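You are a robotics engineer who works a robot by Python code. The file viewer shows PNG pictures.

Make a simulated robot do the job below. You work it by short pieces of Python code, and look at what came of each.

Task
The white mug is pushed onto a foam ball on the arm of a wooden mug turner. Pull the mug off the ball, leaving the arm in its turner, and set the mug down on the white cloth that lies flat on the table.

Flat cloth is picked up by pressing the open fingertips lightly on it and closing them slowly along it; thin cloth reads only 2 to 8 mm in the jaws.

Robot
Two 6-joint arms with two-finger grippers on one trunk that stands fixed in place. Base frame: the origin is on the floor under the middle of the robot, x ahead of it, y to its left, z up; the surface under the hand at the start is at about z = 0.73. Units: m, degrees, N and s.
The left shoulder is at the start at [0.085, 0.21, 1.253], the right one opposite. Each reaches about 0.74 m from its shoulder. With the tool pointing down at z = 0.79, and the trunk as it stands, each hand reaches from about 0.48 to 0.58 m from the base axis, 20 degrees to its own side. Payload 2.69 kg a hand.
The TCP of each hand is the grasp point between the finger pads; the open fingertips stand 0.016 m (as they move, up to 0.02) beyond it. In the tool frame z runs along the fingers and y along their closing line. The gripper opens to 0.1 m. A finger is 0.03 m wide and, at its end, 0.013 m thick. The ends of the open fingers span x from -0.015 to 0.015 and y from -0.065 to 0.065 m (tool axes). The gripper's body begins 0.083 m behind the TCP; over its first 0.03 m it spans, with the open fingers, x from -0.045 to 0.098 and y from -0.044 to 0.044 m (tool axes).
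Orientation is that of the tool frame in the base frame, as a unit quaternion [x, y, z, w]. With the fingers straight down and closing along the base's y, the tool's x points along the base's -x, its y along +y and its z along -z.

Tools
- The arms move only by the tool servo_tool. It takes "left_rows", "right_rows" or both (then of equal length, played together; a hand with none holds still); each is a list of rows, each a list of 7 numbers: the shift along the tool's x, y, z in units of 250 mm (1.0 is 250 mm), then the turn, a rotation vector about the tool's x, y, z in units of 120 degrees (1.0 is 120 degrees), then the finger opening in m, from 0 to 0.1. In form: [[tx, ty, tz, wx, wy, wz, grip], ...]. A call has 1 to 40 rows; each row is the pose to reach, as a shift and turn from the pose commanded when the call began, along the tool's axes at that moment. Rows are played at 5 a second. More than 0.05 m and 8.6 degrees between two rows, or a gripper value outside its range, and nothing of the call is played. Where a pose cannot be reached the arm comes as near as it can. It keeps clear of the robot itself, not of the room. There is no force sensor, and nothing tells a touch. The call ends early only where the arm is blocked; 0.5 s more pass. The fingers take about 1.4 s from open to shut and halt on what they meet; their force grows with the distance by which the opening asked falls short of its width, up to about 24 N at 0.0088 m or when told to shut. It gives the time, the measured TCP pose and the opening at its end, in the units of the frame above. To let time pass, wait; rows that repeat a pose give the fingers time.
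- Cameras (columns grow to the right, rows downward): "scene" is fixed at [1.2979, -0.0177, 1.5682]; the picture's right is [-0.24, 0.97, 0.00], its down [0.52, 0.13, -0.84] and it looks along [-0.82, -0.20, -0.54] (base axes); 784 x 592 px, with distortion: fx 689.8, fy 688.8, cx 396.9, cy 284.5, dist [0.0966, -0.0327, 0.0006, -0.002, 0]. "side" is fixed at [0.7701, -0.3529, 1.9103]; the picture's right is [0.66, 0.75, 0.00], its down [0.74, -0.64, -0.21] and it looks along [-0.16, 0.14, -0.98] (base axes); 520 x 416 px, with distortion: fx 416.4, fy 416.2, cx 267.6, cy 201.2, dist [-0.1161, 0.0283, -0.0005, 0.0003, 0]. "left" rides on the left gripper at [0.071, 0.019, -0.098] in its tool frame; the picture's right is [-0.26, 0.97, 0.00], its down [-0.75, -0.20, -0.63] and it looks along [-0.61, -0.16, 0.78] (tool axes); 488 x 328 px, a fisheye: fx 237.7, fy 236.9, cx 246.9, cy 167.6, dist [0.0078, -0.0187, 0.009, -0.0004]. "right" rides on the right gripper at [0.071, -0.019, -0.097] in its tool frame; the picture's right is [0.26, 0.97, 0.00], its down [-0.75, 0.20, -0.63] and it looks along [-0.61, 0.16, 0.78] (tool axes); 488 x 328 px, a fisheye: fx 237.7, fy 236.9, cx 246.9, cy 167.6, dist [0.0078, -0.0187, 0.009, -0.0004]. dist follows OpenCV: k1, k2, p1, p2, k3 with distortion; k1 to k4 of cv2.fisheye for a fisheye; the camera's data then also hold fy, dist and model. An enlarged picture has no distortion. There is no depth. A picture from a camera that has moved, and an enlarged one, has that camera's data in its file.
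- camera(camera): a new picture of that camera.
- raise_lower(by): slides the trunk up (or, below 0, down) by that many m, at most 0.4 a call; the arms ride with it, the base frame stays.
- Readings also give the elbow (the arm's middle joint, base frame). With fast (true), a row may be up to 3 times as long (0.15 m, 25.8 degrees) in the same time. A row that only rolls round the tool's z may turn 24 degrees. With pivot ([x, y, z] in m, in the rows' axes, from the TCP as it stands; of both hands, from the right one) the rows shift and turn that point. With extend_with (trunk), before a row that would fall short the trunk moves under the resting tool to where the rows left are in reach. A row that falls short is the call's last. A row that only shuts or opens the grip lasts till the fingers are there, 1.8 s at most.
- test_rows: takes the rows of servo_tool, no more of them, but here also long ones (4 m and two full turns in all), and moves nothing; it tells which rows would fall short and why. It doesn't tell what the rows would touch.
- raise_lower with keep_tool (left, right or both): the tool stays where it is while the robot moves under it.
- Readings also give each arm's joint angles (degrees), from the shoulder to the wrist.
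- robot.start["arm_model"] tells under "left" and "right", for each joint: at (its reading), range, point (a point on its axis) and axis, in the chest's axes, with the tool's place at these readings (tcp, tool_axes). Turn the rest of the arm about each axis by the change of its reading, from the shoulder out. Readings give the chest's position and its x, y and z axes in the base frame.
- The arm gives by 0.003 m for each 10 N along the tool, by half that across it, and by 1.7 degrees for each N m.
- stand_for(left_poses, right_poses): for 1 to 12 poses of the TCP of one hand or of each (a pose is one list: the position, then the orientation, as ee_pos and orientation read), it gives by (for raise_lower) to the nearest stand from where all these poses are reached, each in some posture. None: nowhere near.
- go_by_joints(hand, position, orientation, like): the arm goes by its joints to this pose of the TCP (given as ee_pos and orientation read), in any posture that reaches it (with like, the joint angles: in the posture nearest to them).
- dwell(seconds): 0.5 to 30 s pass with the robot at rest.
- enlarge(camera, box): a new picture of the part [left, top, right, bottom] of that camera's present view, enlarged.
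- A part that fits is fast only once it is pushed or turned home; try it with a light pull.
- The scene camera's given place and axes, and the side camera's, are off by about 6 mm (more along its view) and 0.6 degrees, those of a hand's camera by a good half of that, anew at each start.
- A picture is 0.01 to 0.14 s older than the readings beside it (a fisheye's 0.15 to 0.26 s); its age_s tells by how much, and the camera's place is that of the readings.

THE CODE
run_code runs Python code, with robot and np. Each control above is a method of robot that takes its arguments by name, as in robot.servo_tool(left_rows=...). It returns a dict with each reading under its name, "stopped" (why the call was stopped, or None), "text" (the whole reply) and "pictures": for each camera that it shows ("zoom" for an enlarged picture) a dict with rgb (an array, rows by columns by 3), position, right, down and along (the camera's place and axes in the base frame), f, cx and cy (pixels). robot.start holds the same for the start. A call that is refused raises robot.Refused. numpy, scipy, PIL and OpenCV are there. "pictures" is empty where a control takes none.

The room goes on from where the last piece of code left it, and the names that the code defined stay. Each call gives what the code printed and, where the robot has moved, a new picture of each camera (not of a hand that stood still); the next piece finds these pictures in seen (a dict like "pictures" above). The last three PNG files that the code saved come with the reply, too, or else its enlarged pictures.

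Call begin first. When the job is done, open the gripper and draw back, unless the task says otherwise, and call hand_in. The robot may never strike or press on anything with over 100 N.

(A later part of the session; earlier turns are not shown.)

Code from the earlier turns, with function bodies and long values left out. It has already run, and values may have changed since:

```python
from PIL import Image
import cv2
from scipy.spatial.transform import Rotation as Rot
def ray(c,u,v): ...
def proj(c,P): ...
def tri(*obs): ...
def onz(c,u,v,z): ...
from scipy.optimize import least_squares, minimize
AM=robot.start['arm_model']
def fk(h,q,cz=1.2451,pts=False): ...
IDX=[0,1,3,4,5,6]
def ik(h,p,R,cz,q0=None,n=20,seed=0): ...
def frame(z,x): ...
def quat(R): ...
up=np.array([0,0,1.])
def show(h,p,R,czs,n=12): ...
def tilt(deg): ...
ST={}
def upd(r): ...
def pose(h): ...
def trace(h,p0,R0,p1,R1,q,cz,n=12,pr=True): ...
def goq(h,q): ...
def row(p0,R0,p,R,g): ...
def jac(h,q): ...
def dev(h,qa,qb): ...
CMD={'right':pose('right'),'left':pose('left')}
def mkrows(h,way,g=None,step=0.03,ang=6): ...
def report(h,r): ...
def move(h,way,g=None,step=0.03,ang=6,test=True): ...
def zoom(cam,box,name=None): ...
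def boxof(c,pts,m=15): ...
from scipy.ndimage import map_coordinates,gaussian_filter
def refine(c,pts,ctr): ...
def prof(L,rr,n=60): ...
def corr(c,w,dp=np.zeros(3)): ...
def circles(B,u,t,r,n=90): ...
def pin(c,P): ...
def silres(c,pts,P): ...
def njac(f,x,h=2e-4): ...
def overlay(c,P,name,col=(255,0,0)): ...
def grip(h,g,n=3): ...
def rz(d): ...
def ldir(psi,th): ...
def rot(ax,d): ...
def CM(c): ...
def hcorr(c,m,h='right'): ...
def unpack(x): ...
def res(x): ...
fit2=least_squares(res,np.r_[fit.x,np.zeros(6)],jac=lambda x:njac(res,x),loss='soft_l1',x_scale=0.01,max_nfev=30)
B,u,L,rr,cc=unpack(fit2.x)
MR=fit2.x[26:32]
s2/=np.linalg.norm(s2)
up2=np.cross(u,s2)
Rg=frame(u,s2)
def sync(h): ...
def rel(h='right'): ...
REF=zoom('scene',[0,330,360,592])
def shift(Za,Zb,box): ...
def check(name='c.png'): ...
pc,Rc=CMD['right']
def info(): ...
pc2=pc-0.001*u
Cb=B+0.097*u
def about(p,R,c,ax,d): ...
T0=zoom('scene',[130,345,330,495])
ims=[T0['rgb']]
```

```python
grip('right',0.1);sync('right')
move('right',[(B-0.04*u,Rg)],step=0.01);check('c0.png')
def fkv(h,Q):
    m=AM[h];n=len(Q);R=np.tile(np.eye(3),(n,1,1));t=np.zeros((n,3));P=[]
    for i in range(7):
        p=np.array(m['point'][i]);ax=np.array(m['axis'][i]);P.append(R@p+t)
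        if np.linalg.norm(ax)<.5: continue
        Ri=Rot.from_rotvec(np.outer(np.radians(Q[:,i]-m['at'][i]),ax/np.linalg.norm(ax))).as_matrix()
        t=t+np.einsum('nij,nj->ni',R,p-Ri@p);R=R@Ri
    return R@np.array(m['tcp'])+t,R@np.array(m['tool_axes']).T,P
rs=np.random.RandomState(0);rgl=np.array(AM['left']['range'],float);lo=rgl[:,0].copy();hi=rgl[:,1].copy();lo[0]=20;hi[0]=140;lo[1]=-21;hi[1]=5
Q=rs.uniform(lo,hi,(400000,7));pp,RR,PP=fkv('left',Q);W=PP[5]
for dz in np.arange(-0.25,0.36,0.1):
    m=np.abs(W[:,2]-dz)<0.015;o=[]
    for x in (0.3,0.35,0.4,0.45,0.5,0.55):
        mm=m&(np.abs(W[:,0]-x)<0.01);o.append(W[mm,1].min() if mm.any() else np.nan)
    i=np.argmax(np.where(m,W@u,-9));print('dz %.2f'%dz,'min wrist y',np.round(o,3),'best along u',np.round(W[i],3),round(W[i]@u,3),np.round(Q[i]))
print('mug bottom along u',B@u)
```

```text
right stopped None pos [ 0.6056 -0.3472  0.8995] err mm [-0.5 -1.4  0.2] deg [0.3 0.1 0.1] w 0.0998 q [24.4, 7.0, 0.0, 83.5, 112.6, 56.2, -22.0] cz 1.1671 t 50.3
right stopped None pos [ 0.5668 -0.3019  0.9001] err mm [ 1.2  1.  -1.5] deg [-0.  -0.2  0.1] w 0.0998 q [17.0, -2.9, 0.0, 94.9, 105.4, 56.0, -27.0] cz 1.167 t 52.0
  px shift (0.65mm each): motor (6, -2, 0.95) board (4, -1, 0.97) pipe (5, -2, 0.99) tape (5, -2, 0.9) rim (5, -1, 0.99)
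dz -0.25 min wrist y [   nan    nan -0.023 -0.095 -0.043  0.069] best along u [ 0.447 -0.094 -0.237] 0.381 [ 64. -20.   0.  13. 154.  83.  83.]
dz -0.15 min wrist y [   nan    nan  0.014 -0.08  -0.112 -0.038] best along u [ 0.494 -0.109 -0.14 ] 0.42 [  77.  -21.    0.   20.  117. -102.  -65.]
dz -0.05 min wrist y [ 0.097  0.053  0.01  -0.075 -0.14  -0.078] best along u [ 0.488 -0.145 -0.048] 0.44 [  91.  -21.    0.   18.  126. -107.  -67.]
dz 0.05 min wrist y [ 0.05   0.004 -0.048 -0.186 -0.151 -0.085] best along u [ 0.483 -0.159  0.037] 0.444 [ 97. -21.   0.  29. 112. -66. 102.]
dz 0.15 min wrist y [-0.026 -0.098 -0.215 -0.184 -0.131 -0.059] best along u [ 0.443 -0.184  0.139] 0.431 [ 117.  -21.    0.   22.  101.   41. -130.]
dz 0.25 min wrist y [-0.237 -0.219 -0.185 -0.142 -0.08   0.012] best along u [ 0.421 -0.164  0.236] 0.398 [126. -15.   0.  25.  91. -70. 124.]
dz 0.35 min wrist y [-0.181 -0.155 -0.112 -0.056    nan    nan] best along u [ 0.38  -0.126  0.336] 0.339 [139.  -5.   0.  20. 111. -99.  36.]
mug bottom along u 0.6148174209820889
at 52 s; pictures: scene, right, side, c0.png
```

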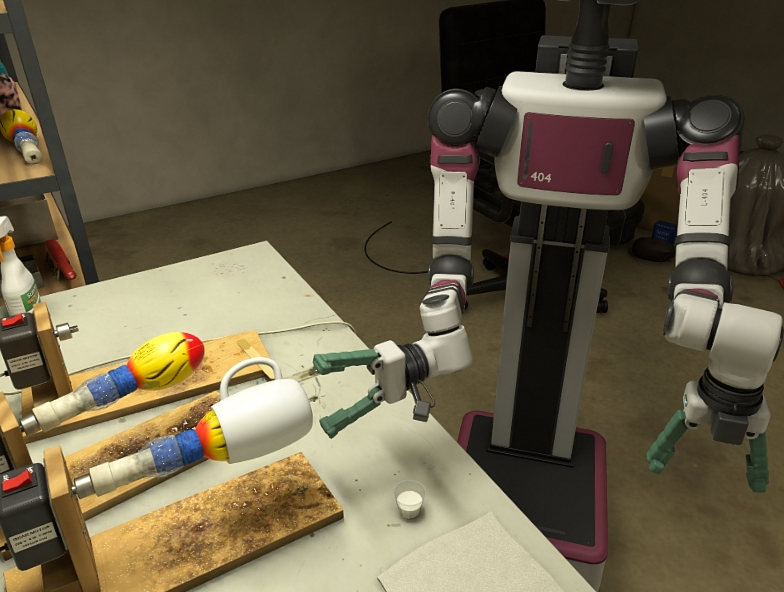

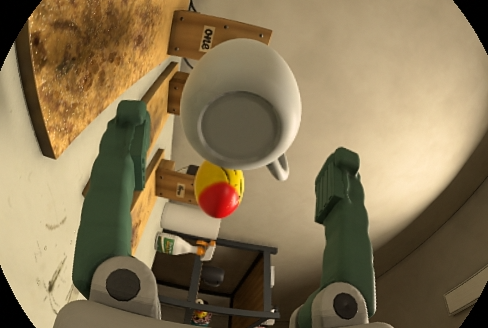

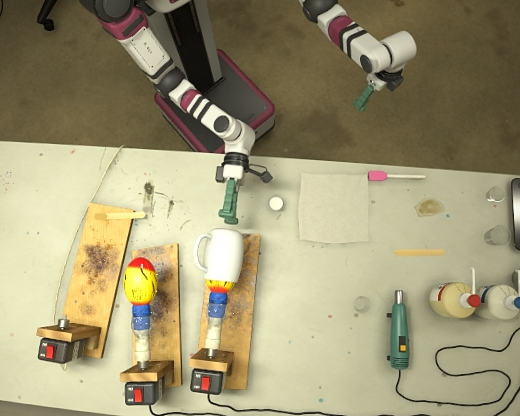

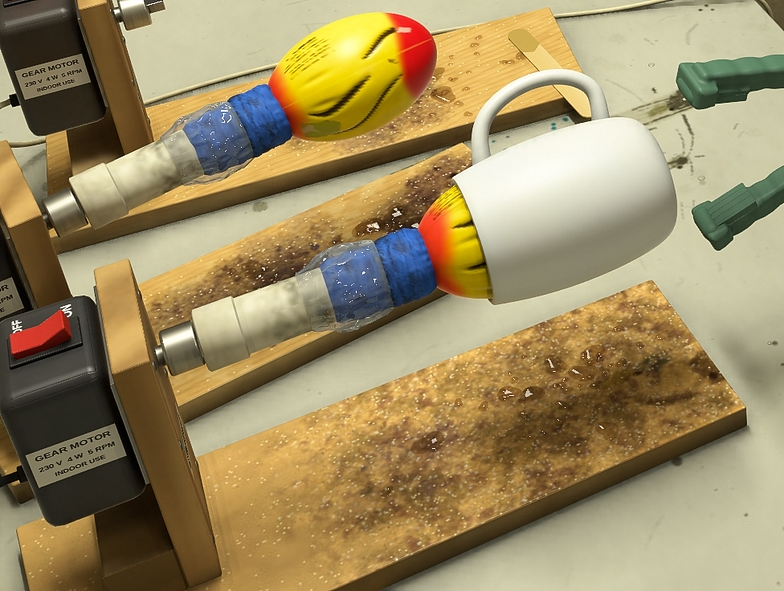

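```python
upd(robot.dwell(seconds=0.5));sync('left');cz=ST['chest position'][2]
uh=np.array([u[0],u[1],0]);uh/=np.linalg.norm(uh)
def trow(h,way,g=0.1):
    p0,R0=CMD[h];return robot.test_rows(**{h+'_rows':[row(p0,R0,p,R,g) for p,R in way]})['text']
for dz in (-0.15,-0.05,0.05,0.15):
  for th in (0,):
    Rl=frame(uh,-up);z=cz+dz
    way=[(np.array([0.62,0.12,(z+0.9)/2]),frame(ldir(-20,40),-up))]+[(np.r_[(B+d*uh)[:2]+0*s2[:2],z],Rl) for d in (-0.2,-0.15,-0.1,-0.05,0)]
    way.insert(1,(np.array([0.6,-0.05,z]),Rl))
    print(dz,th,trow('left',way)[:230])
for x,y in [(0.55,-0.1),(0.55,-0.15),(0.55,-0.2),(0.55,-0.25),(0.6,-0.15),(0.6,-0.2),(0.6,-0.25),(0.5,-0.2),(0.5,-0.25)]:
    print(x,y,[robot.stand_for(left_poses=[[x,y,0.9]+quat(frame(ldir(ps,0),up))])['text'] for ps in(-47,-65,-85)])
```

```text
-0.15 0 left hand would fall short: row 2, 3, 4, 5, 6, 7 (row 2: the arm would meet the robot's body; short by 0.103 m and 27.0 degrees; no clear posture reaches the last pose from here; with extend_with the robot looks for a place from w
-0.05 0 left hand would fall short: row 2, 3, 4, 5, 6, 7 (row 2: the arm would meet the robot's body; short by 0.062 m and 15.0 degrees; no clear posture reaches the last pose from here; with extend_with the robot looks for a place from w
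0.05 0 left hand would fall short: row 3, 4, 5, 6, 7 (row 3: the arm would meet the robot's body; short by 0.184 m and 0.0 degrees; no clear posture reaches the last pose from here; with extend_with the robot looks for a place from which
0.15 0 left hand would fall short: row 1, 3, 4, 5, 6, 7 (row 1: joint 5 at its end (1 is at the shoulder); short by 0.235 m and 51.0 degrees; no clear posture reaches the last pose from here; with extend_with the robot looks for a place 
0.55 -0.1 ['by: -0.3', 'by: -0.1', 'by: -0.3']
0.55 -0.15 ['by: -0.4', 'by: -0.2', 'by: -0.3']
0.55 -0.2 ['by: -0.4', 'by: -0.3', 'by: -0.3']
0.55 -0.25 ['by: -0.4', 'by: -0.4', 'by: None']
0.6 -0.15 ['by: -0.3', 'by: -0.3', 'by: None']
0.6 -0.2 ['by: -0.3', 'by: -0.3', 'by: None']
0.6 -0.25 ['by: -0.4', 'by: -0.3', 'by: None']
0.5 -0.2 ['by: -0.5', 'by: -0.4', 'by: -0.3']
0.5 -0.25 ['by: -0.5', 'by: -0.4', 'by: -0.3']
at 52 s; pictures: scene, side
```

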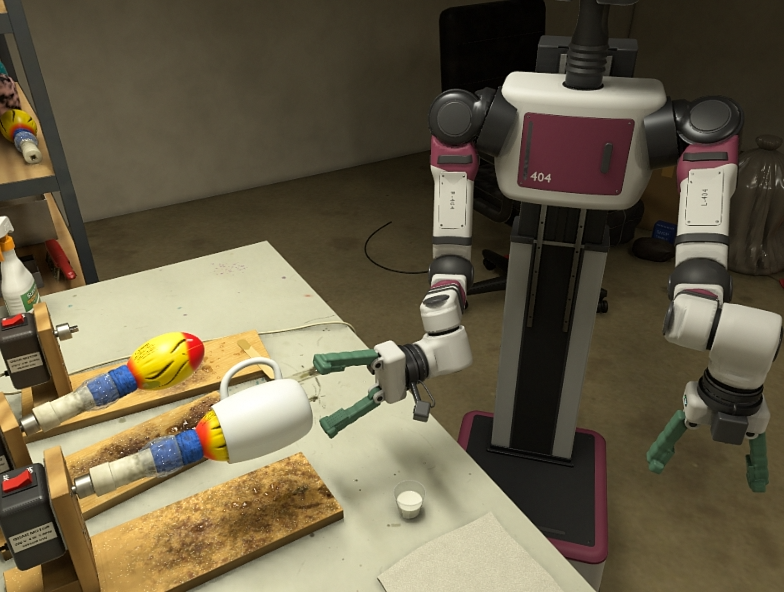

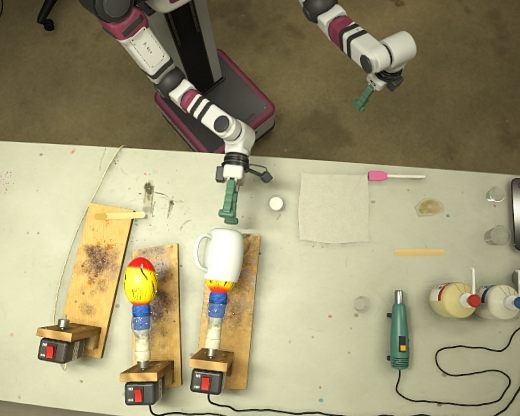

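```python
def fx(c,cam): return corr(c,fit2.x[14:17],fit2.x[20:23]) if cam=='scene' else corr(c,fit2.x[17:20],fit2.x[23:26])
# handle plane from first views
hp=[tri((cc['A2'],320,288),(cc['A3'],305,196))[0]]
hd=hp[0]-B;hd-=u*(hd@u);hd/=np.linalg.norm(hd)
def onplane(c,px,py,p0,n):
    o,d=ray(c,px,py);return o+d*((p0-o)@n)/(d@n)
cl={'A2':[(322,288),(350,284),(380,268),(400,240),(407,210),(398,180),(378,163),(350,159),(328,163)],
    'Z3':[(501,168),(497,135),(484,110),(455,94),(420,89),(370,101),(320,130),(287,168),(273,205),(274,248)],
    'Z4':[(226,96),(203,88),(181,97),(166,125),(162,160),(165,195),(178,219),(205,234)]}
for ang in (-4,0,4):
    h_=rot(u,ang)@hd;n=np.cross(u,h_);print('ang',ang,np.degrees(np.arctan2(h_@s2,h_@up2)))
    for k in cl:
        X=np.array([onplane(cc[k],*q,B,n) for q in cl[k]])-B;print('  ',k,[(int(round(x@u*1e3)),int(round(x@h_*1e3))) for x in X])
SC=zoom('side',[100,130,400,416],'m1.png');SS=zoom('scene',[0,280,600,592],'m2.png')
```

```text
ang -4 -42.09060245960402
   A2 [(22, 48), (19, 60), (23, 73), (35, 81), (50, 85), (70, 82), (87, 73), (97, 59), (100, 48)]
   Z3 [(24, 46), (21, 57), (23, 66), (30, 74), (41, 80), (58, 81), (76, 78), (91, 69), (99, 59), (103, 46)]
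   Z4 [(25, 44), (22, 62), (30, 77), (46, 84), (66, 84), (85, 79), (97, 67), (104, 47)]
ang 0 -46.09060245960402
   A2 [(25, 47), (23, 58), (28, 71), (40, 80), (57, 83), (78, 80), (93, 71), (102, 58), (104, 46)]
   Z3 [(23, 46), (20, 57), (22, 67), (29, 75), (40, 80), (57, 82), (76, 78), (90, 70), (98, 59), (102, 46)]
   Z4 [(24, 42), (22, 59), (29, 73), (46, 80), (66, 80), (85, 75), (97, 64), (104, 44)]
ang 4 -50.09060245960402
   A2 [(28, 45), (27, 57), (33, 69), (46, 78), (63, 82), (84, 79), (100, 70), (108, 56), (109, 45)]
   Z3 [(22, 46), (20, 58), (21, 67), (28, 76), (39, 81), (56, 83), (75, 79), (89, 70), (98, 60), (102, 46)]
   Z4 [(24, 40), (22, 56), (29, 70), (46, 77), (65, 76), (85, 71), (97, 61), (104, 42)]
at 52 s; pictures: m1.png, m2.png
```

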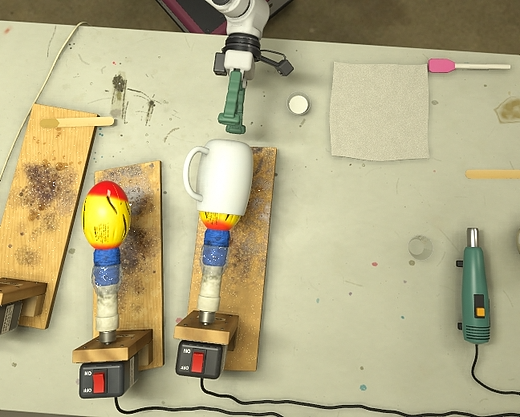

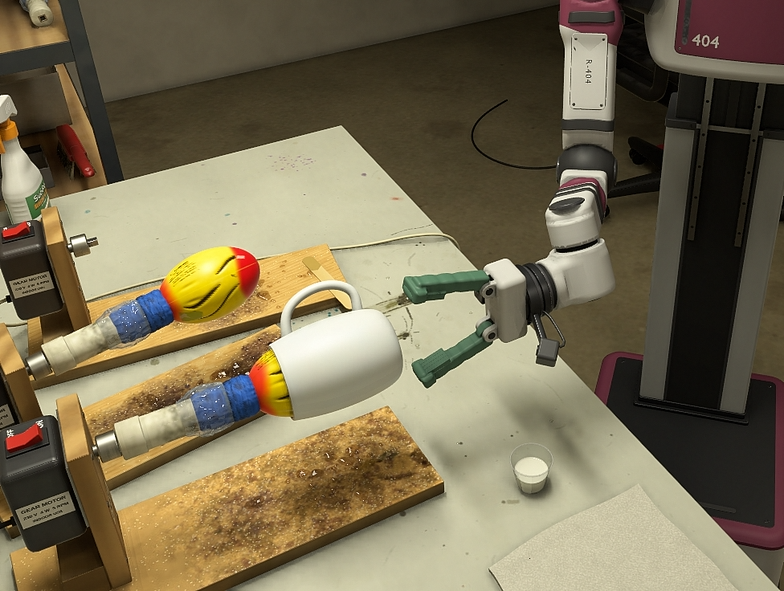

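```python
sC,sS=fx(SC,'side'),fx(SS,'scene')
def us(p): d=p-B;return 'xyz %s  u %.3f s %.3f'%(np.round(p,3),d@uh,d@s2)
print('board +s front',us(tri((sS,445,481),(sC,277,148))[0]))
print('board -s front',us(onz(sS,388,406,0.748)),' +s rear',us(onz(sC,257,371,0.748)))
print('board2 +s front',us(onz(sC,160,161,0.748)),'-s front',us(onz(sC,98,171,0.748)),'+s rear',us(onz(sC,162,366,0.748)))
print('cup rim',us(tri((sS,532,458),(sC,299,105))[0]),' cup foot',us(onz(sS,531,485,0.73)),'rim r',21/ SS['f']*1.1)
print('ball2 tip',us(tri((sS,256,262),(sC,107,182))[0]),'neck',us(tri((sS,168,302),(sC,106,247))[0]))
print('neck',us(tri((sS,254,391),(sC,217,230))[0]),'tape end',us(tri((sS,196,414),(sC,214,264))[0]),'coupling',us(tri((sS,140,433),(sC,209,295))[0]),'socket',us(tri((sS,100,447),(sC,205,322))[0]))
print('cloth corner',us(tri((sS,638,484),(sC,333,62))[0]),us(tri((sS,489,569),(sC,330,155))[0]))
for p in [(333,62),(429,64),(429,158),(330,155),(80,24),(500,52)]: print(p,us(onz(sC,*p,0.73)))
for p in [(342,126),(780,591)]: print(p,us(onz(sS,*p,0.73)))
# arm radius along the axis, from the scene zoom
c=fx(REF,'scene');im=REF['rgb'].copy()
for t in np.arange(0.12,0.33,0.01):
    q=proj(c,B+t*u)[0];cv2.circle(im,(int(q[0]),int(q[1])),2,(255,0,255) if round(t*100)%5==0 else (0,0,0),-1)
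Image.fromarray(im[180:420,120:520]).resize((1200,720)).save('m1.png');print('mm/px',np.linalg.norm(B+0.2*u-c['position'])/c['f'])
```

```text
board +s front xyz [ 0.638 -0.261  0.751]  u -0.022 s 0.081
board -s front xyz [ 0.542 -0.363  0.748]  u -0.012 s -0.058  +s rear xyz [ 0.929 -0.564  0.748]  u 0.399 s 0.089
board2 +s front xyz [ 0.503 -0.456  0.748]  u 0.030 s -0.150 -s front xyz [ 0.437 -0.562  0.748]  u 0.063 s -0.270 +s rear xyz [ 0.806 -0.692  0.748]  u 0.409 s -0.088
cup rim xyz [ 0.603 -0.171  0.774]  u -0.111 s 0.117  cup foot xyz [ 0.601 -0.169  0.73 ]  u -0.114 s 0.117 rim r 0.025078710237759202
ball2 tip xyz [ 0.509 -0.532  0.912]  u 0.090 s -0.197 neck xyz [ 0.592 -0.601  0.902]  u 0.197 s -0.183
neck xyz [ 0.693 -0.442  0.897]  u 0.149 s -0.001 tape end xyz [ 0.734 -0.483  0.894]  u 0.207 s 0.001 coupling xyz [ 0.768 -0.523  0.892]  u 0.259 s -0.001 socket xyz [ 0.794 -0.552  0.892]  u 0.299 s -0.002
cloth corner xyz [ 0.576 -0.052  0.736]  u -0.217 s 0.178 xyz [ 0.718 -0.188  0.729]  u -0.021 s 0.190
(333, 62) xyz [ 0.576 -0.051  0.73 ]  u -0.218 s 0.178
(429, 64) xyz [0.712 0.099 0.73 ]  u -0.235 s 0.381
(429, 158) xyz [ 0.856 -0.04   0.73 ]  u -0.035 s 0.391
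(330, 155) xyz [ 0.718 -0.188  0.73 ]  u -0.020 s 0.190
(80, 24) xyz [ 0.155 -0.404  0.73 ]  u -0.245 s -0.370
(500, 52) xyz [0.793 0.231 0.73 ]  u -0.277 s 0.529
(342, 126) xyz [-0.153 -0.722  0.73 ]  u -0.221 s -0.812
(780, 591) xyz [0.67  0.107 0.73 ]  u -0.269 s 0.355
mm/px 0.0006450810544945929
at 52 s; pictures: m1.png
```

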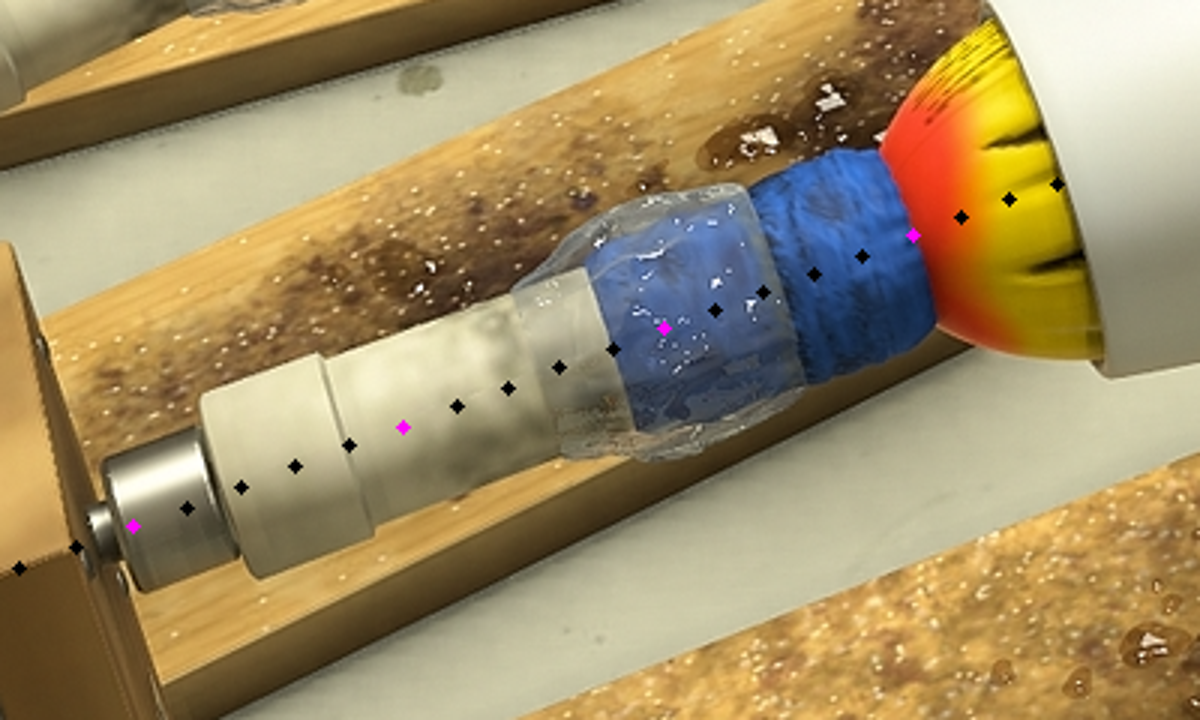

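```python
def edge_d(p): # >0 over the table
    e0=np.array([0.155,-0.404]);e1=np.array([0.793,0.231]);t=(e1-e0)/np.linalg.norm(e1-e0);return (p[:2]-e0)@np.array([t[1],-t[0]])
def tabclear(h,q,cz):
    p,R,P=fk(h,q,cz,True);m=9
    for A_,B_ in((P[1],P[3]),(P[3],P[5])):
        for t in np.linspace(0,1,8):
            X=A_+(B_-A_)*t;m=min(m,np.hypot(max(0,-edge_d(X)),max(0,X[2]-0.73)))
    return m
def lgrasp(Bm,beta,delta,sg):
    h_=s2*np.cos(np.radians(delta))+up2*np.sin(np.radians(delta));b=np.radians(beta)
    z=u*np.cos(b)-h_*np.sin(b);x=u*np.sin(b)+h_*np.cos(b)
    return Bm+0.031*u+0.073*h_,frame(z,sg*x)
def rgrasp(Bm,tg,phi,ob,sg=1):
    ph,o=np.radians([phi,ob]);n=s2*np.cos(ph)-up2*np.sin(ph)
    return Bm+tg*u,frame(n*np.cos(o)+u*np.sin(o),sg*u)
for D in (0.12,0.15):
  Bm=B-D*uh-0.01*s2
  for cz in (0.87,0.95):
    print('D',D,'cz',cz)
    for beta,delta in ((35,0),(45,0),(45,25)):
        o=[]
        for pull in (0,0.05,0.10):
            p,R=lgrasp(Bm-pull*u,beta,delta,1);e,q=ik('left',p,R,cz,q0=[75,-5,0,45,70,-55,0])[0];o.append('%.3f %s tc%.2f'%(e,np.round(q[IDX]).astype(int),tabclear('left',q,cz)))
        print('  L',beta,delta,*o)
    for tg,phi,ob in ((0.165,35,10),(0.2,35,20),(0.2,50,20)):
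        p,R=rgrasp(Bm,tg,phi,ob);e,q=ik('right',p,R,cz,q0=[60,40,0,50,65,-76,-140])[0];P_=fk('right',q,cz,True)[2]
        print('  R',tg,phi,ob,'%.3f'%e,np.round(q[IDX]),'tc%.2f'%tabclear('right',q,cz),'wrist',us(P_[5]))
```

```text
D 0.12 cz 0.87
  L 35 0 0.000 [  78  -11   58   70  -58 -131] tc0.16 0.000 [  66  -13   81   62  -68 -119] tc0.17 0.000 [  58  -13   98   59  -77 -112] tc0.19
  L 45 0 0.005 [  93   -5   25   96  -64 -155] tc0.17 0.000 [  73   -7   67   80  -70 -130] tc0.17 0.000 [  63   -7   88   76  -76 -119] tc0.18
  L 45 25 0.009 [ 104   -6   24   78  -69 -156] tc0.25 0.000 [  86   -6   63   68  -81 -136] tc0.23 0.000 [  76   -5   85   67  -90 -125] tc0.23
  R 0.165 35 10 0.000 [  59.   58.   79.   77.  -88. -109.] tc0.12 wrist xyz [ 0.473 -0.461  1.011]  u 0.013 s -0.175
  R 0.2 35 20 0.000 [  60.   55.   77.   64.  -84. -109.] tc0.11 wrist xyz [ 0.479 -0.456  1.006]  u 0.014 s -0.168
  R 0.2 50 20 0.000 [  72.   48.   64.   50.  -99. -119.] tc0.15 wrist xyz [ 0.505 -0.434  1.043]  u 0.015 s -0.134
D 0.12 cz 0.95
  L 35 0 0.000 [  70  -14   55   72  -57 -143] tc0.17 0.000 [  56  -16   80   62  -68 -131] tc0.18 0.000 [  48  -17   97   59  -77 -125] tc0.20
  L 45 0 0.008 [  85   -8   25   95  -63 -163] tc0.18 0.000 [  64  -10   65   79  -71 -141] tc0.17 0.000 [  53  -10   86   75  -78 -130] tc0.19
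  L 45 25 0.003 [  96   -9   24   77  -67 -164] tc0.26 0.000 [  74  -11   68   62  -81 -142] tc0.24 0.000 [  64  -11   89   61  -91 -134] tc0.24
  R 0.165 35 10 0.000 [  46.   56.   85.   76.  -78. -110.] tc0.15 wrist xyz [ 0.473 -0.461  1.011]  u 0.013 s -0.175
  R 0.2 35 20 0.000 [  47.   53.   83.   64.  -75. -109.] tc0.14 wrist xyz [ 0.479 -0.456  1.006]  u 0.014 s -0.168
  R 0.2 50 20 0.000 [  58.   47.   74.   52.  -92. -116.] tc0.17 wrist xyz [ 0.505 -0.434  1.043]  u 0.015 s -0.134
D 0.15 cz 0.87
  L 35 0 0.000 [  70  -12   73   64  -65 -123] tc0.16 0.000 [  61  -13   92   60  -74 -115] tc0.18 0.000 [  55  -13  107   59  -81 -108] tc0.20
  L 45 0 0.000 [  78   -6   56   84  -68 -137] tc0.16 0.000 [  66   -7   81   77  -74 -123] tc0.17 0.000 [  59   -6   98   76  -80 -114] tc0.19
  L 45 25 0.000 [  91   -6   50   71  -77 -143] tc0.24 0.000 [  79   -6   77   67  -86 -129] tc0.23 0.000 [  72   -4   95   68  -93 -120] tc0.23
  R 0.165 35 10 0.000 [  54.   60.   91.   79.  -86. -100.] tc0.11 wrist xyz [ 0.453 -0.439  1.011]  u -0.017 s -0.175
  R 0.2 35 20 0.000 [  55.   56.   89.   65.  -84. -100.] tc0.10 wrist xyz [ 0.459 -0.434  1.006]  u -0.016 s -0.168
  R 0.2 50 20 0.000 [  67.   49.   79.   53. -103. -110.] tc0.13 wrist xyz [ 0.484 -0.412  1.043]  u -0.015 s -0.134
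D 0.15 cz 0.95
  L 35 0 0.000 [  61  -15   71   65  -64 -135] tc0.17 0.000 [  51  -17   90   60  -73 -127] tc0.19 0.000 [  43  -17  106   59  -82 -122] tc0.21
  L 45 0 0.000 [  71   -9   52   84  -68 -148] tc0.17 0.000 [  57  -10   79   76  -75 -134] tc0.18 0.000 [  48  -10   96   74  -81 -126] tc0.20
  L 45 25 0.000 [  79  -10   57   65  -77 -147] tc0.24 0.000 [  67  -11   81   61  -87 -137] tc0.24 0.000 [  60  -11   98   61  -95 -129] tc0.25
  R 0.165 35 10 0.000 [  41.   58.   96.   76.  -77. -103.] tc0.14 wrist xyz [ 0.453 -0.439  1.011]  u -0.017 s -0.175
  R 0.2 35 20 0.000 [  42.   54.   94.   63.  -75. -102.] tc0.13 wrist xyz [ 0.459 -0.434  1.006]  u -0.016 s -0.168
  R 0.2 50 20 0.000 [  53.   48.   87.   53.  -95. -108.] tc0.15 wrist xyz [ 0.484 -0.412  1.043]  u -0.015 s -0.134
at 52 s; pictures: none, as the robot has not moved
```

```python
def outline(c,B_,u_,n=60):
    Pm=circles(B_,u_,*prof(L,rr,25),n=72);h=cv2.convexHull(pin(c,Pm).astype(np.float32))[:,0].astype(float)
    h=np.vstack([h,h[:1]]);d=np.r_[0,np.cumsum(np.linalg.norm(np.diff(h,axis=0),axis=1))];t=np.linspace(0,d[-1],n,endpoint=False)
    f=lambda t:np.stack([np.interp(t%d[-1],d,h[:,0]),np.interp(t%d[-1],d,h[:,1])],1)
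    p=f(t);tg=f(t+2)-f(t-2);nn=np.stack([tg[:,1],-tg[:,0]],1);nn/=np.linalg.norm(nn,axis=1)[:,None]
    return p,nn
def track(cs,B_,u_,rng=(12,6,3),free_u=True,prior=(0.02,5),verbose=True):
    gs=[gaussian_filter(c['rgb'].astype(float),(0.8,0.8,0)) for c in cs];B0,u0=B_.copy(),u_.copy()
    e1=np.cross(u0,up if abs(u0[2])<.9 else [1,0,0]);e1/=np.linalg.norm(e1);e2=np.cross(u0,e1);x=np.zeros(5)
    def un(x):
        v=u0+x[3]*10*e1+x[4]*10*e2;v/=np.linalg.norm(v);return B0+0.06*u0+x[:3]-0.06*v,v
    for R_ in rng:
        obs=[]
        for c,g in zip(cs,gs):
            p,nn=outline(c,*un(x));ts=np.linspace(-R_,R_,int(8*R_)+1);o=[];H,W=g.shape[:2]
            for pi,ni in zip(p,nn):
                if not(R_<pi[0]<W-R_ and R_<pi[1]<H-R_): continue
                v=np.stack([map_coordinates(g[...,k],[pi[1]+ts*ni[1],pi[0]+ts*ni[0]],order=1) for k in range(3)],1)
                d=np.linalg.norm(np.gradient(v,axis=0),axis=1);j=np.argmax(d*np.exp(-(ts/R_)**2/2))
                if d[j]>1.2 and 0<j<len(ts)-1: o.append(pi+ni*ts[j])
            obs.append(o)
        def f(x):
            Pm=circles(*un(x),*prof(L,rr,25),n=72)
            return np.r_[np.concatenate([silres(c,o,Pm) for c,o in zip(cs,obs)]),x[:3]/prior[0],x[3:]*10/np.radians(prior[1] if free_u else 0.01)]
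        r=least_squares(f,x,jac=lambda x:njac(f,x,1e-4),loss='cauchy',x_scale=0.002,max_nfev=12);x=r.x
    if verbose: print('track',*un(x),'median px %.2f'%np.median(np.abs(r.fun[:-5])),'n',len(r.fun)-5)
    return un(x)
def circles(B,u,t,r,n=90):
    e1=np.cross(u,up if abs(u[2])<.9 else [1,0,0]);e1/=np.linalg.norm(e1);e2=np.cross(e1,u);th=np.linspace(0,2*np.pi,n,endpoint=False)
    return (B+t[:,None,None]*u+r[:,None,None]*(np.cos(th)[None,:,None]*e1+np.sin(th)[None,:,None]*e2)).reshape(-1,3)
ML=np.zeros(6)
def look(cam,B_,u_,m=10):
    c=robot.camera(camera=cam)['pictures'][cam];z=zoom(cam,boxof(c,circles(B_,u_,*prof(L,rr,8),n=16),m))
    return hcorr(z,MR) if cam=='right' else hcorr(z,ML,'left') if cam=='left' else fx(z,cam)
def ov(c,B_,u_):
    im=c['rgb'].copy();p,_=outline(c,B_,u_,200);cv2.polylines(im,[np.round(p).astype(np.int32)],True,(255,0,0),1);return im
def mosaic(ims,name,h=420):
    Image.fromarray(np.hstack([cv2.resize(i,(int(i.shape[1]*h/i.shape[0]),h),interpolation=cv2.INTER_AREA) for i in ims])).save(name)
B0,u0=B.copy(),u.copy()
sync('right');move('right',[(B-0.04*u,frame(u,hd))],ang=8);upd(robot.dwell(seconds=0.5))
cs=[look(k,B,u) for k in('right','scene','side')]
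B1,u1=track(cs,B-0.0035*u,u);print(us(B1));mosaic([ov(c,B1,u1) for c in cs],'m1.png')
```

```text
right stopped None pos [ 0.5646 -0.3035  0.9023] err mm [-1.  -0.6  0.7] deg [-0.1  0.   0. ] w 0.0998 q [16.6, -2.7, 0.0, 95.8, 106.0, 55.9, 108.3] cz 1.167 t 56.2
track [ 0.5901 -0.331   0.8981] [ 0.6969 -0.7172 -0.0012] median px 0.66 n 142
xyz [ 0.59  -0.331  0.898]  u -0.003 s -0.001
at 57 s; pictures: scene, right, side, m1.png
```

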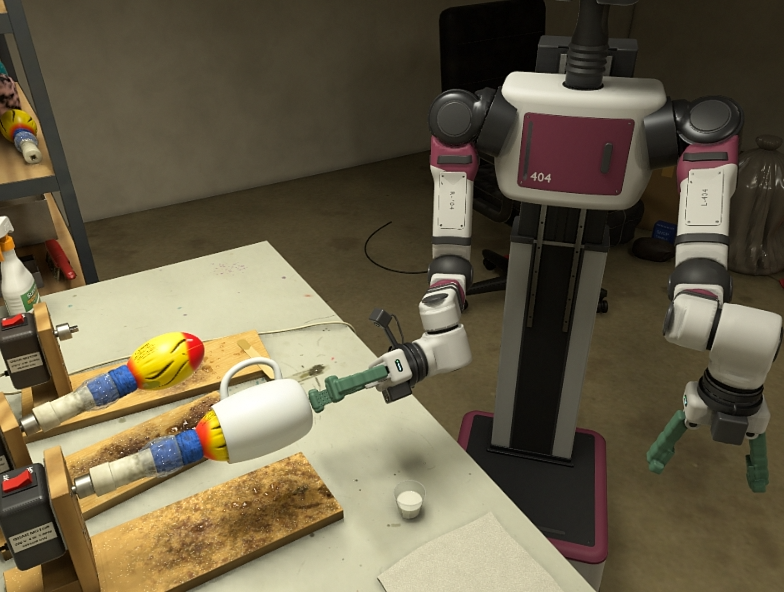

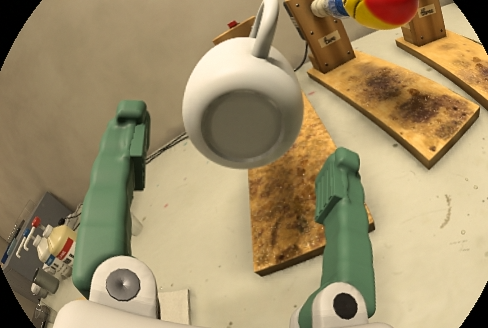

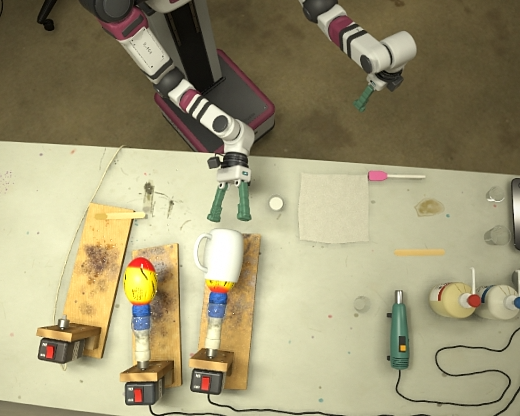

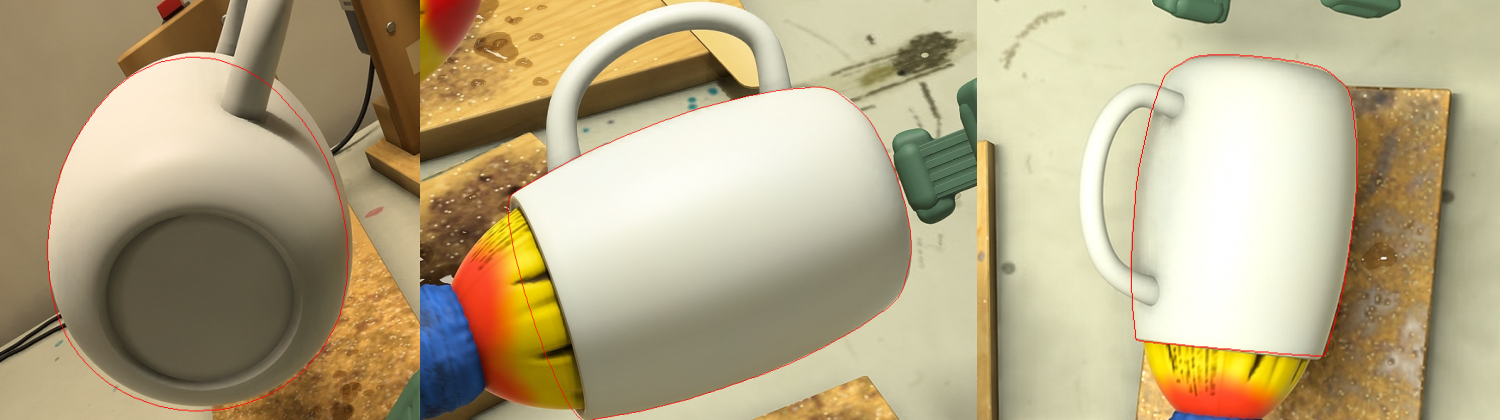

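```python
Ba,_=track(cs[:1],B-0.0035*u,u,rng=(16,8,3),free_u=False);d=Ba-B;print(d@u,d@s2,d@up2)
Bb,_=track(cs[1:],B-0.0035*u,u,rng=(6,3),free_u=False);d=Bb-B;print(d@u,d@s2,d@up2)
mosaic([ov(cs[0],Ba,u),ov(cs[1],Bb,u),ov(cs[2],Bb,u)],'m1.png')
```

```text
track [ 0.5889 -0.3316  0.9012] [ 0.6795 -0.7329 -0.0349] median px 0.31 n 57
-0.0031325708047130166 -0.0024407409510749127 0.0008839186040858878
track [ 0.5912 -0.3299  0.9003] [ 0.6794 -0.7329 -0.0349] median px 0.42 n 106
-0.0027690507915073548 0.0003415230255018372 -6.564155279400834e-05
at 57 s; pictures: m1.png
```

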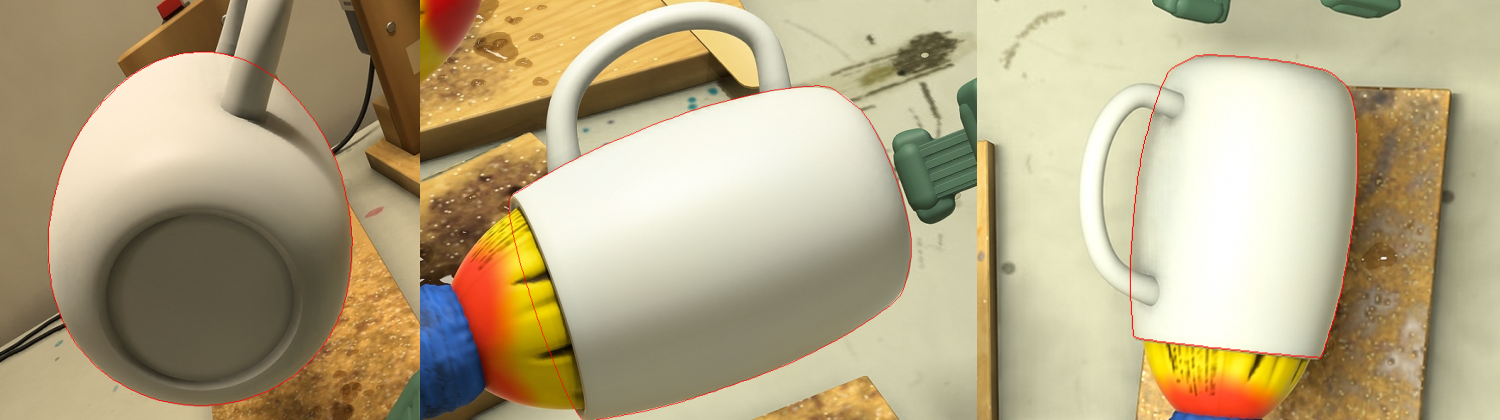

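```python
B=B0-0.003*u-0.001*s2+0.0004*up2
Rh=frame(u,hd);sync('right')
move('right',[(B+0.005*u,Rh)],step=0.008);upd(robot.dwell(seconds=0.5));rel();sync('right')
c=look('right',B,u);Bt,_=track([c],B,u,rng=(16,8,3),free_u=False);d=Bt-B;print('hand view offset in tool',Rh.T@d)
By=B+Rh[:,1]*(Rh[:,1]@d)
move('right',[(By+0.028*u,Rh)],step=0.004);rel();check('c0.png')
grip('right',0.07,n=5);rel();check('c0.png')
pc,Rc=CMD['right']
move('right',[(pc,rot(u,-45)@Rc)],ang=4);rel();check('c2.png')
```

```text
right stopped None pos [ 0.5934 -0.3352  0.901 ] err mm [-0.  -0.9  0.4] deg [ 0.2 -0.2  0.3] w 0.0998 q [22.0, 4.6, 0.0, 87.7, 111.2, 56.7, 112.5] cz 1.167 t 58.3
  along 0.0055 side -0.0005 up 0.0005 ang [  0.33   0.16 136.38]
track [ 0.588  -0.3323  0.9005] [ 0.6794 -0.7329 -0.0349] median px 0.52 n 56
hand view offset in tool [ 0.0017  0.002  -0.0002]
right stopped None pos [ 0.6085 -0.3521  0.8984] err mm [ 0.5 -0.   0.1] deg [ 0.2 -0.  -0.4] w 0.0998 q [25.2, 7.5, 0.0, 81.8, 112.4, 56.4, 115.5] cz 1.167 t 60.3
  along 0.0283 side -0.0010 up -0.0014 ang [ -0.42  -0.34 136.27]
  px shift (0.65mm each): motor (6, -2, 0.95) board (4, -1, 0.95) pipe (5, -2, 0.99) tape (5, -2, 0.9) rim (5, -1, 0.99)
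right stopped None pos [ 0.6089 -0.3519  0.8986] err mm [0.9 0.2 0.3] deg [ 0.2 -0.1 -0.3] w 0.0933 q [25.2, 7.6, 0.0, 81.8, 112.5, 56.3, 115.5] cz 1.1671 t 62.0
  along 0.0285 side -0.0006 up -0.0011 ang [ -0.29  -0.21 136.29]
  px shift (0.65mm each): motor (6, -2, 0.95) board (4, -1, 0.95) pipe (5, -2, 0.99) tape (5, -2, 0.9) rim (5, -1, 0.99)
right stopped None pos [ 0.6087 -0.3519  0.8984] err mm [0.7 0.2 0.1] deg [ 0.   0.1 -0.7] w 0.0932 q [25.4, 7.4, 0.0, 81.5, 111.9, 56.6, 70.6] cz 1.167 t 64.9
  along 0.0283 side -0.0007 up -0.0014 ang [-0.53 -0.61 91.06]
  px shift (0.65mm each): motor (6, -2, 0.96) board (4, -1, 0.89) pipe (5, -2, 0.99) tape (5, -1, 0.74) rim (5, -1, 0.97)
at 65 s; pictures: scene, right, side, c0.png, c2.png
```

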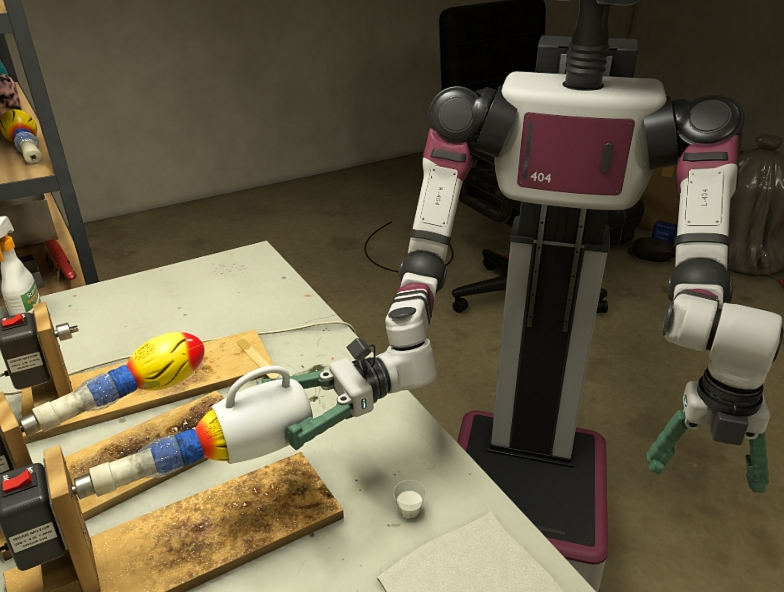

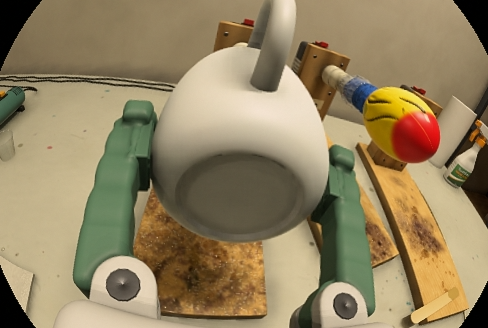

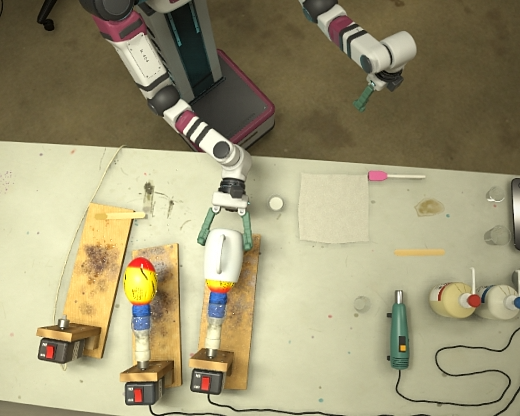

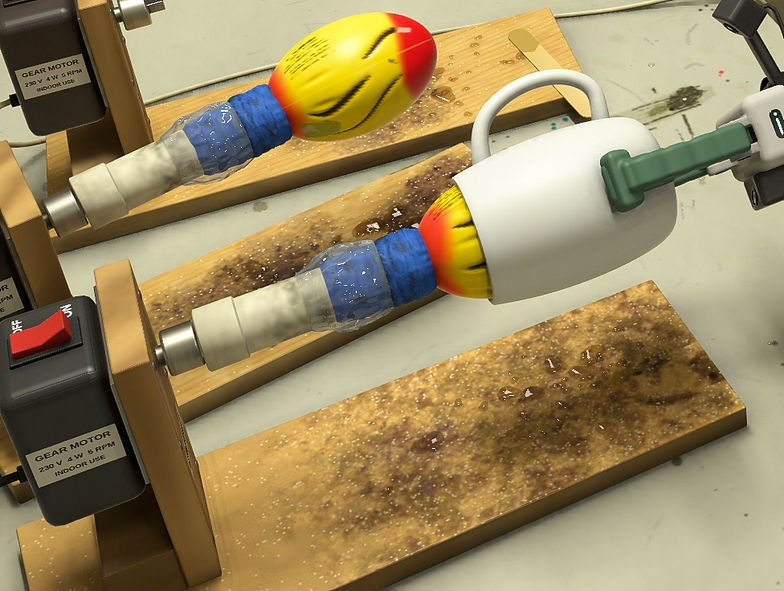

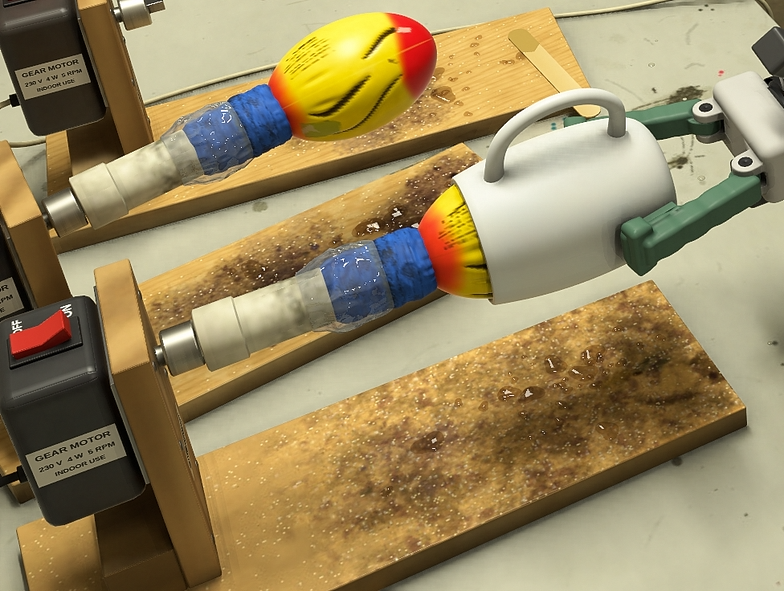

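```python
move('right',[(pc,Rg)],ang=5);rel();check('c0.png')
pc,Rc=CMD['right'];w0=ST['right_width']
move('right',[(pc+0.0015*up,Rc),(pc-0.02*uh+0.0015*up,Rc)],step=0.003);rel();check('c2.png')
```

```text
right stopped None pos [ 0.608  -0.3516  0.8988] err mm [0.  0.5 0.5] deg [-0.2 -0.1 -0.4] w 0.0929 q [25.3, 7.3, 0.0, 81.5, 111.6, 56.4, -20.3] cz 1.167 t 69.0
  along 0.0276 side -0.0010 up -0.0010 ang [-0.22 -0.45 -0.08]
  px shift (0.65mm each): motor (6, -2, 0.96) board (4, -1, 0.97) pipe (5, -2, 0.98) tape (5, -2, 0.78) rim (4, -1, 0.9)
right stopped None pos [ 0.5956 -0.3367  0.8986] err mm [ 1.2  0.7 -1.2] deg [-0.2  0.1 -0.6] w 0.0902 q [22.8, 4.8, 0.0, 86.2, 110.5, 57.1, -22.9] cz 1.1666 t 70.9
  along 0.0083 side -0.0000 up -0.0019 ang [-0.09 -0.63 -0.2 ]
  px shift (0.65mm each): motor (29, -11, 0.94) board (20, -8, 0.96) pipe (27, -10, 0.97) tape (25, -9, 0.73) rim (24, -8, 0.9)
at 71 s; pictures: scene, right, side, c0.png, c2.png
```

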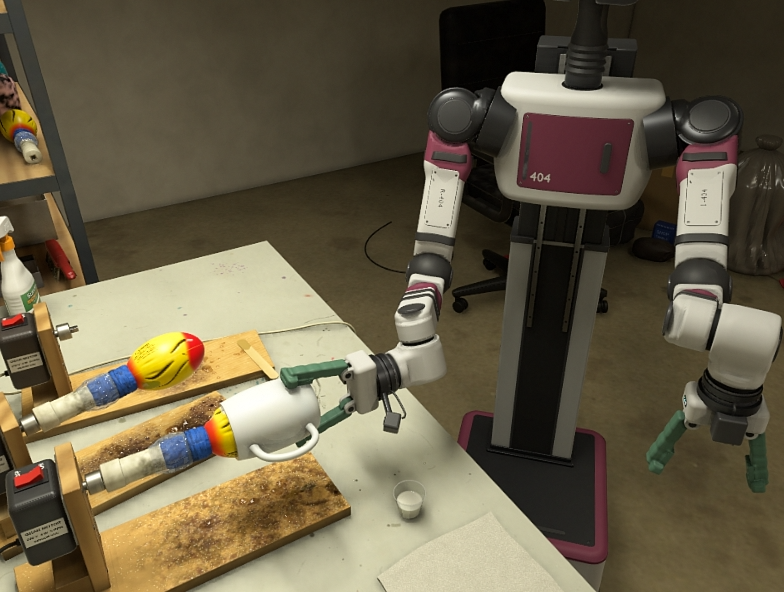

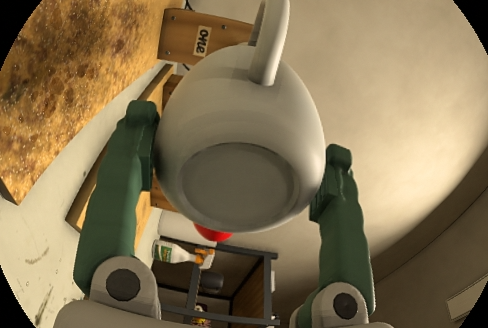

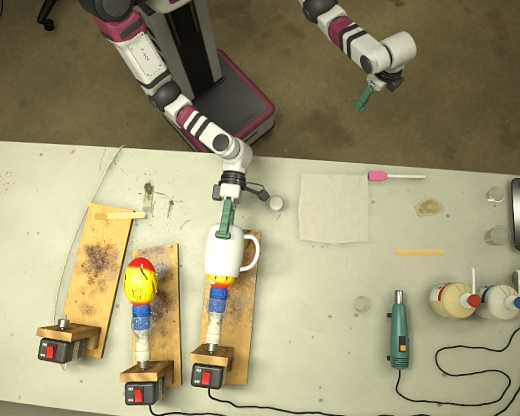

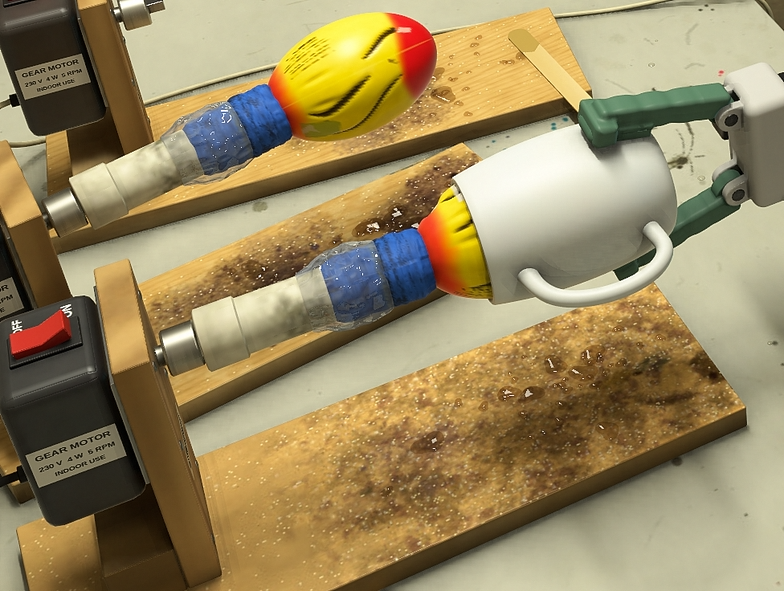

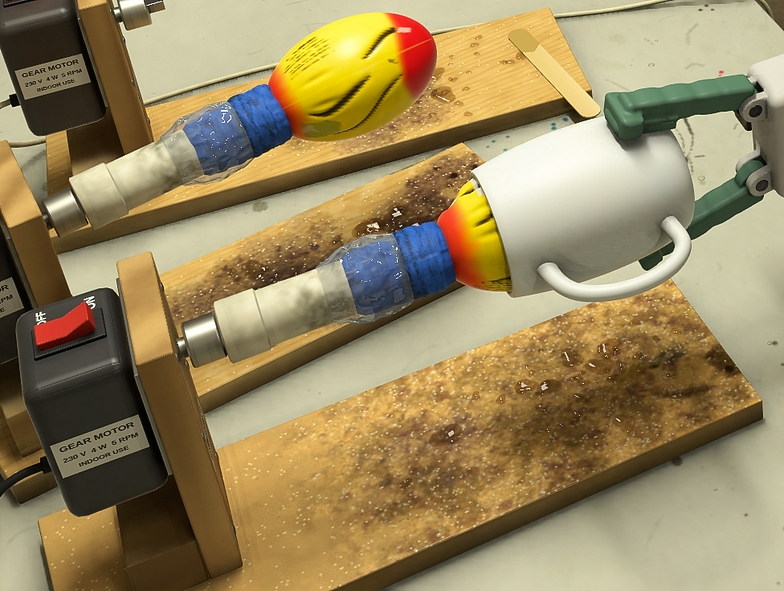

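```python
def where(Bg,ug,cams_=('scene','side'),rng=(14,7,3),name='m1.png',free=True):
    cs=[look(k,Bg,ug,14) for k in cams_];b,v=track(cs,Bg,ug,rng=rng,prior=(0.02,1.5),free_u=free)
    d=b-B0;print('  mug from start: along %.4f side %.4f up %.4f  yaw %.1f pitch %.1f'%(d@uh,d@s2,d[2],np.degrees(np.arctan2(v@s2,v@uh)),np.degrees(np.arcsin(v[2]))))
    if name: mosaic([ov(c,b,v) for c in cs],name)
    return b,v
Bm,um=where(B0-0.017*uh,u,free=False);print('depth',(pose('right')[0]-Bm)@u)
pc,Rc=CMD['right']
move('right',[(pc-0.025*uh-0.003*s2+0.001*up,Rc)],step=0.003)
Bm,um=where(Bm-0.021*uh-0.003*s2,u,free=False);print('depth',(pose('right')[0]-Bm)@u)
```

```text
track [ 0.5829 -0.321   0.9006] [ 0.6794 -0.7329 -0.0349] median px 0.46 n 105
  mug from start: along -0.0149 side 0.0004 up 0.0003  yaw -0.0 pitch -2.0
depth 0.02022681103399791
right stopped None pos [ 0.5781 -0.3218  0.8992] err mm [ 2.9 -0.7 -1.6] deg [-0.2  0.1 -0.5] w 0.0902 q [18.8, 1.1, 0.0, 92.1, 108.4, 56.8, -25.8] cz 1.1665 t 73.0
track [ 0.5643 -0.3047  0.9006] [ 0.6794 -0.7329 -0.0349] median px 0.52 n 102
  mug from start: along -0.0395 side -0.0022 up 0.0003  yaw -0.0 pitch -2.0
depth 0.02196333715868303
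at 73 s; pictures: scene, right, side, m1.png
```

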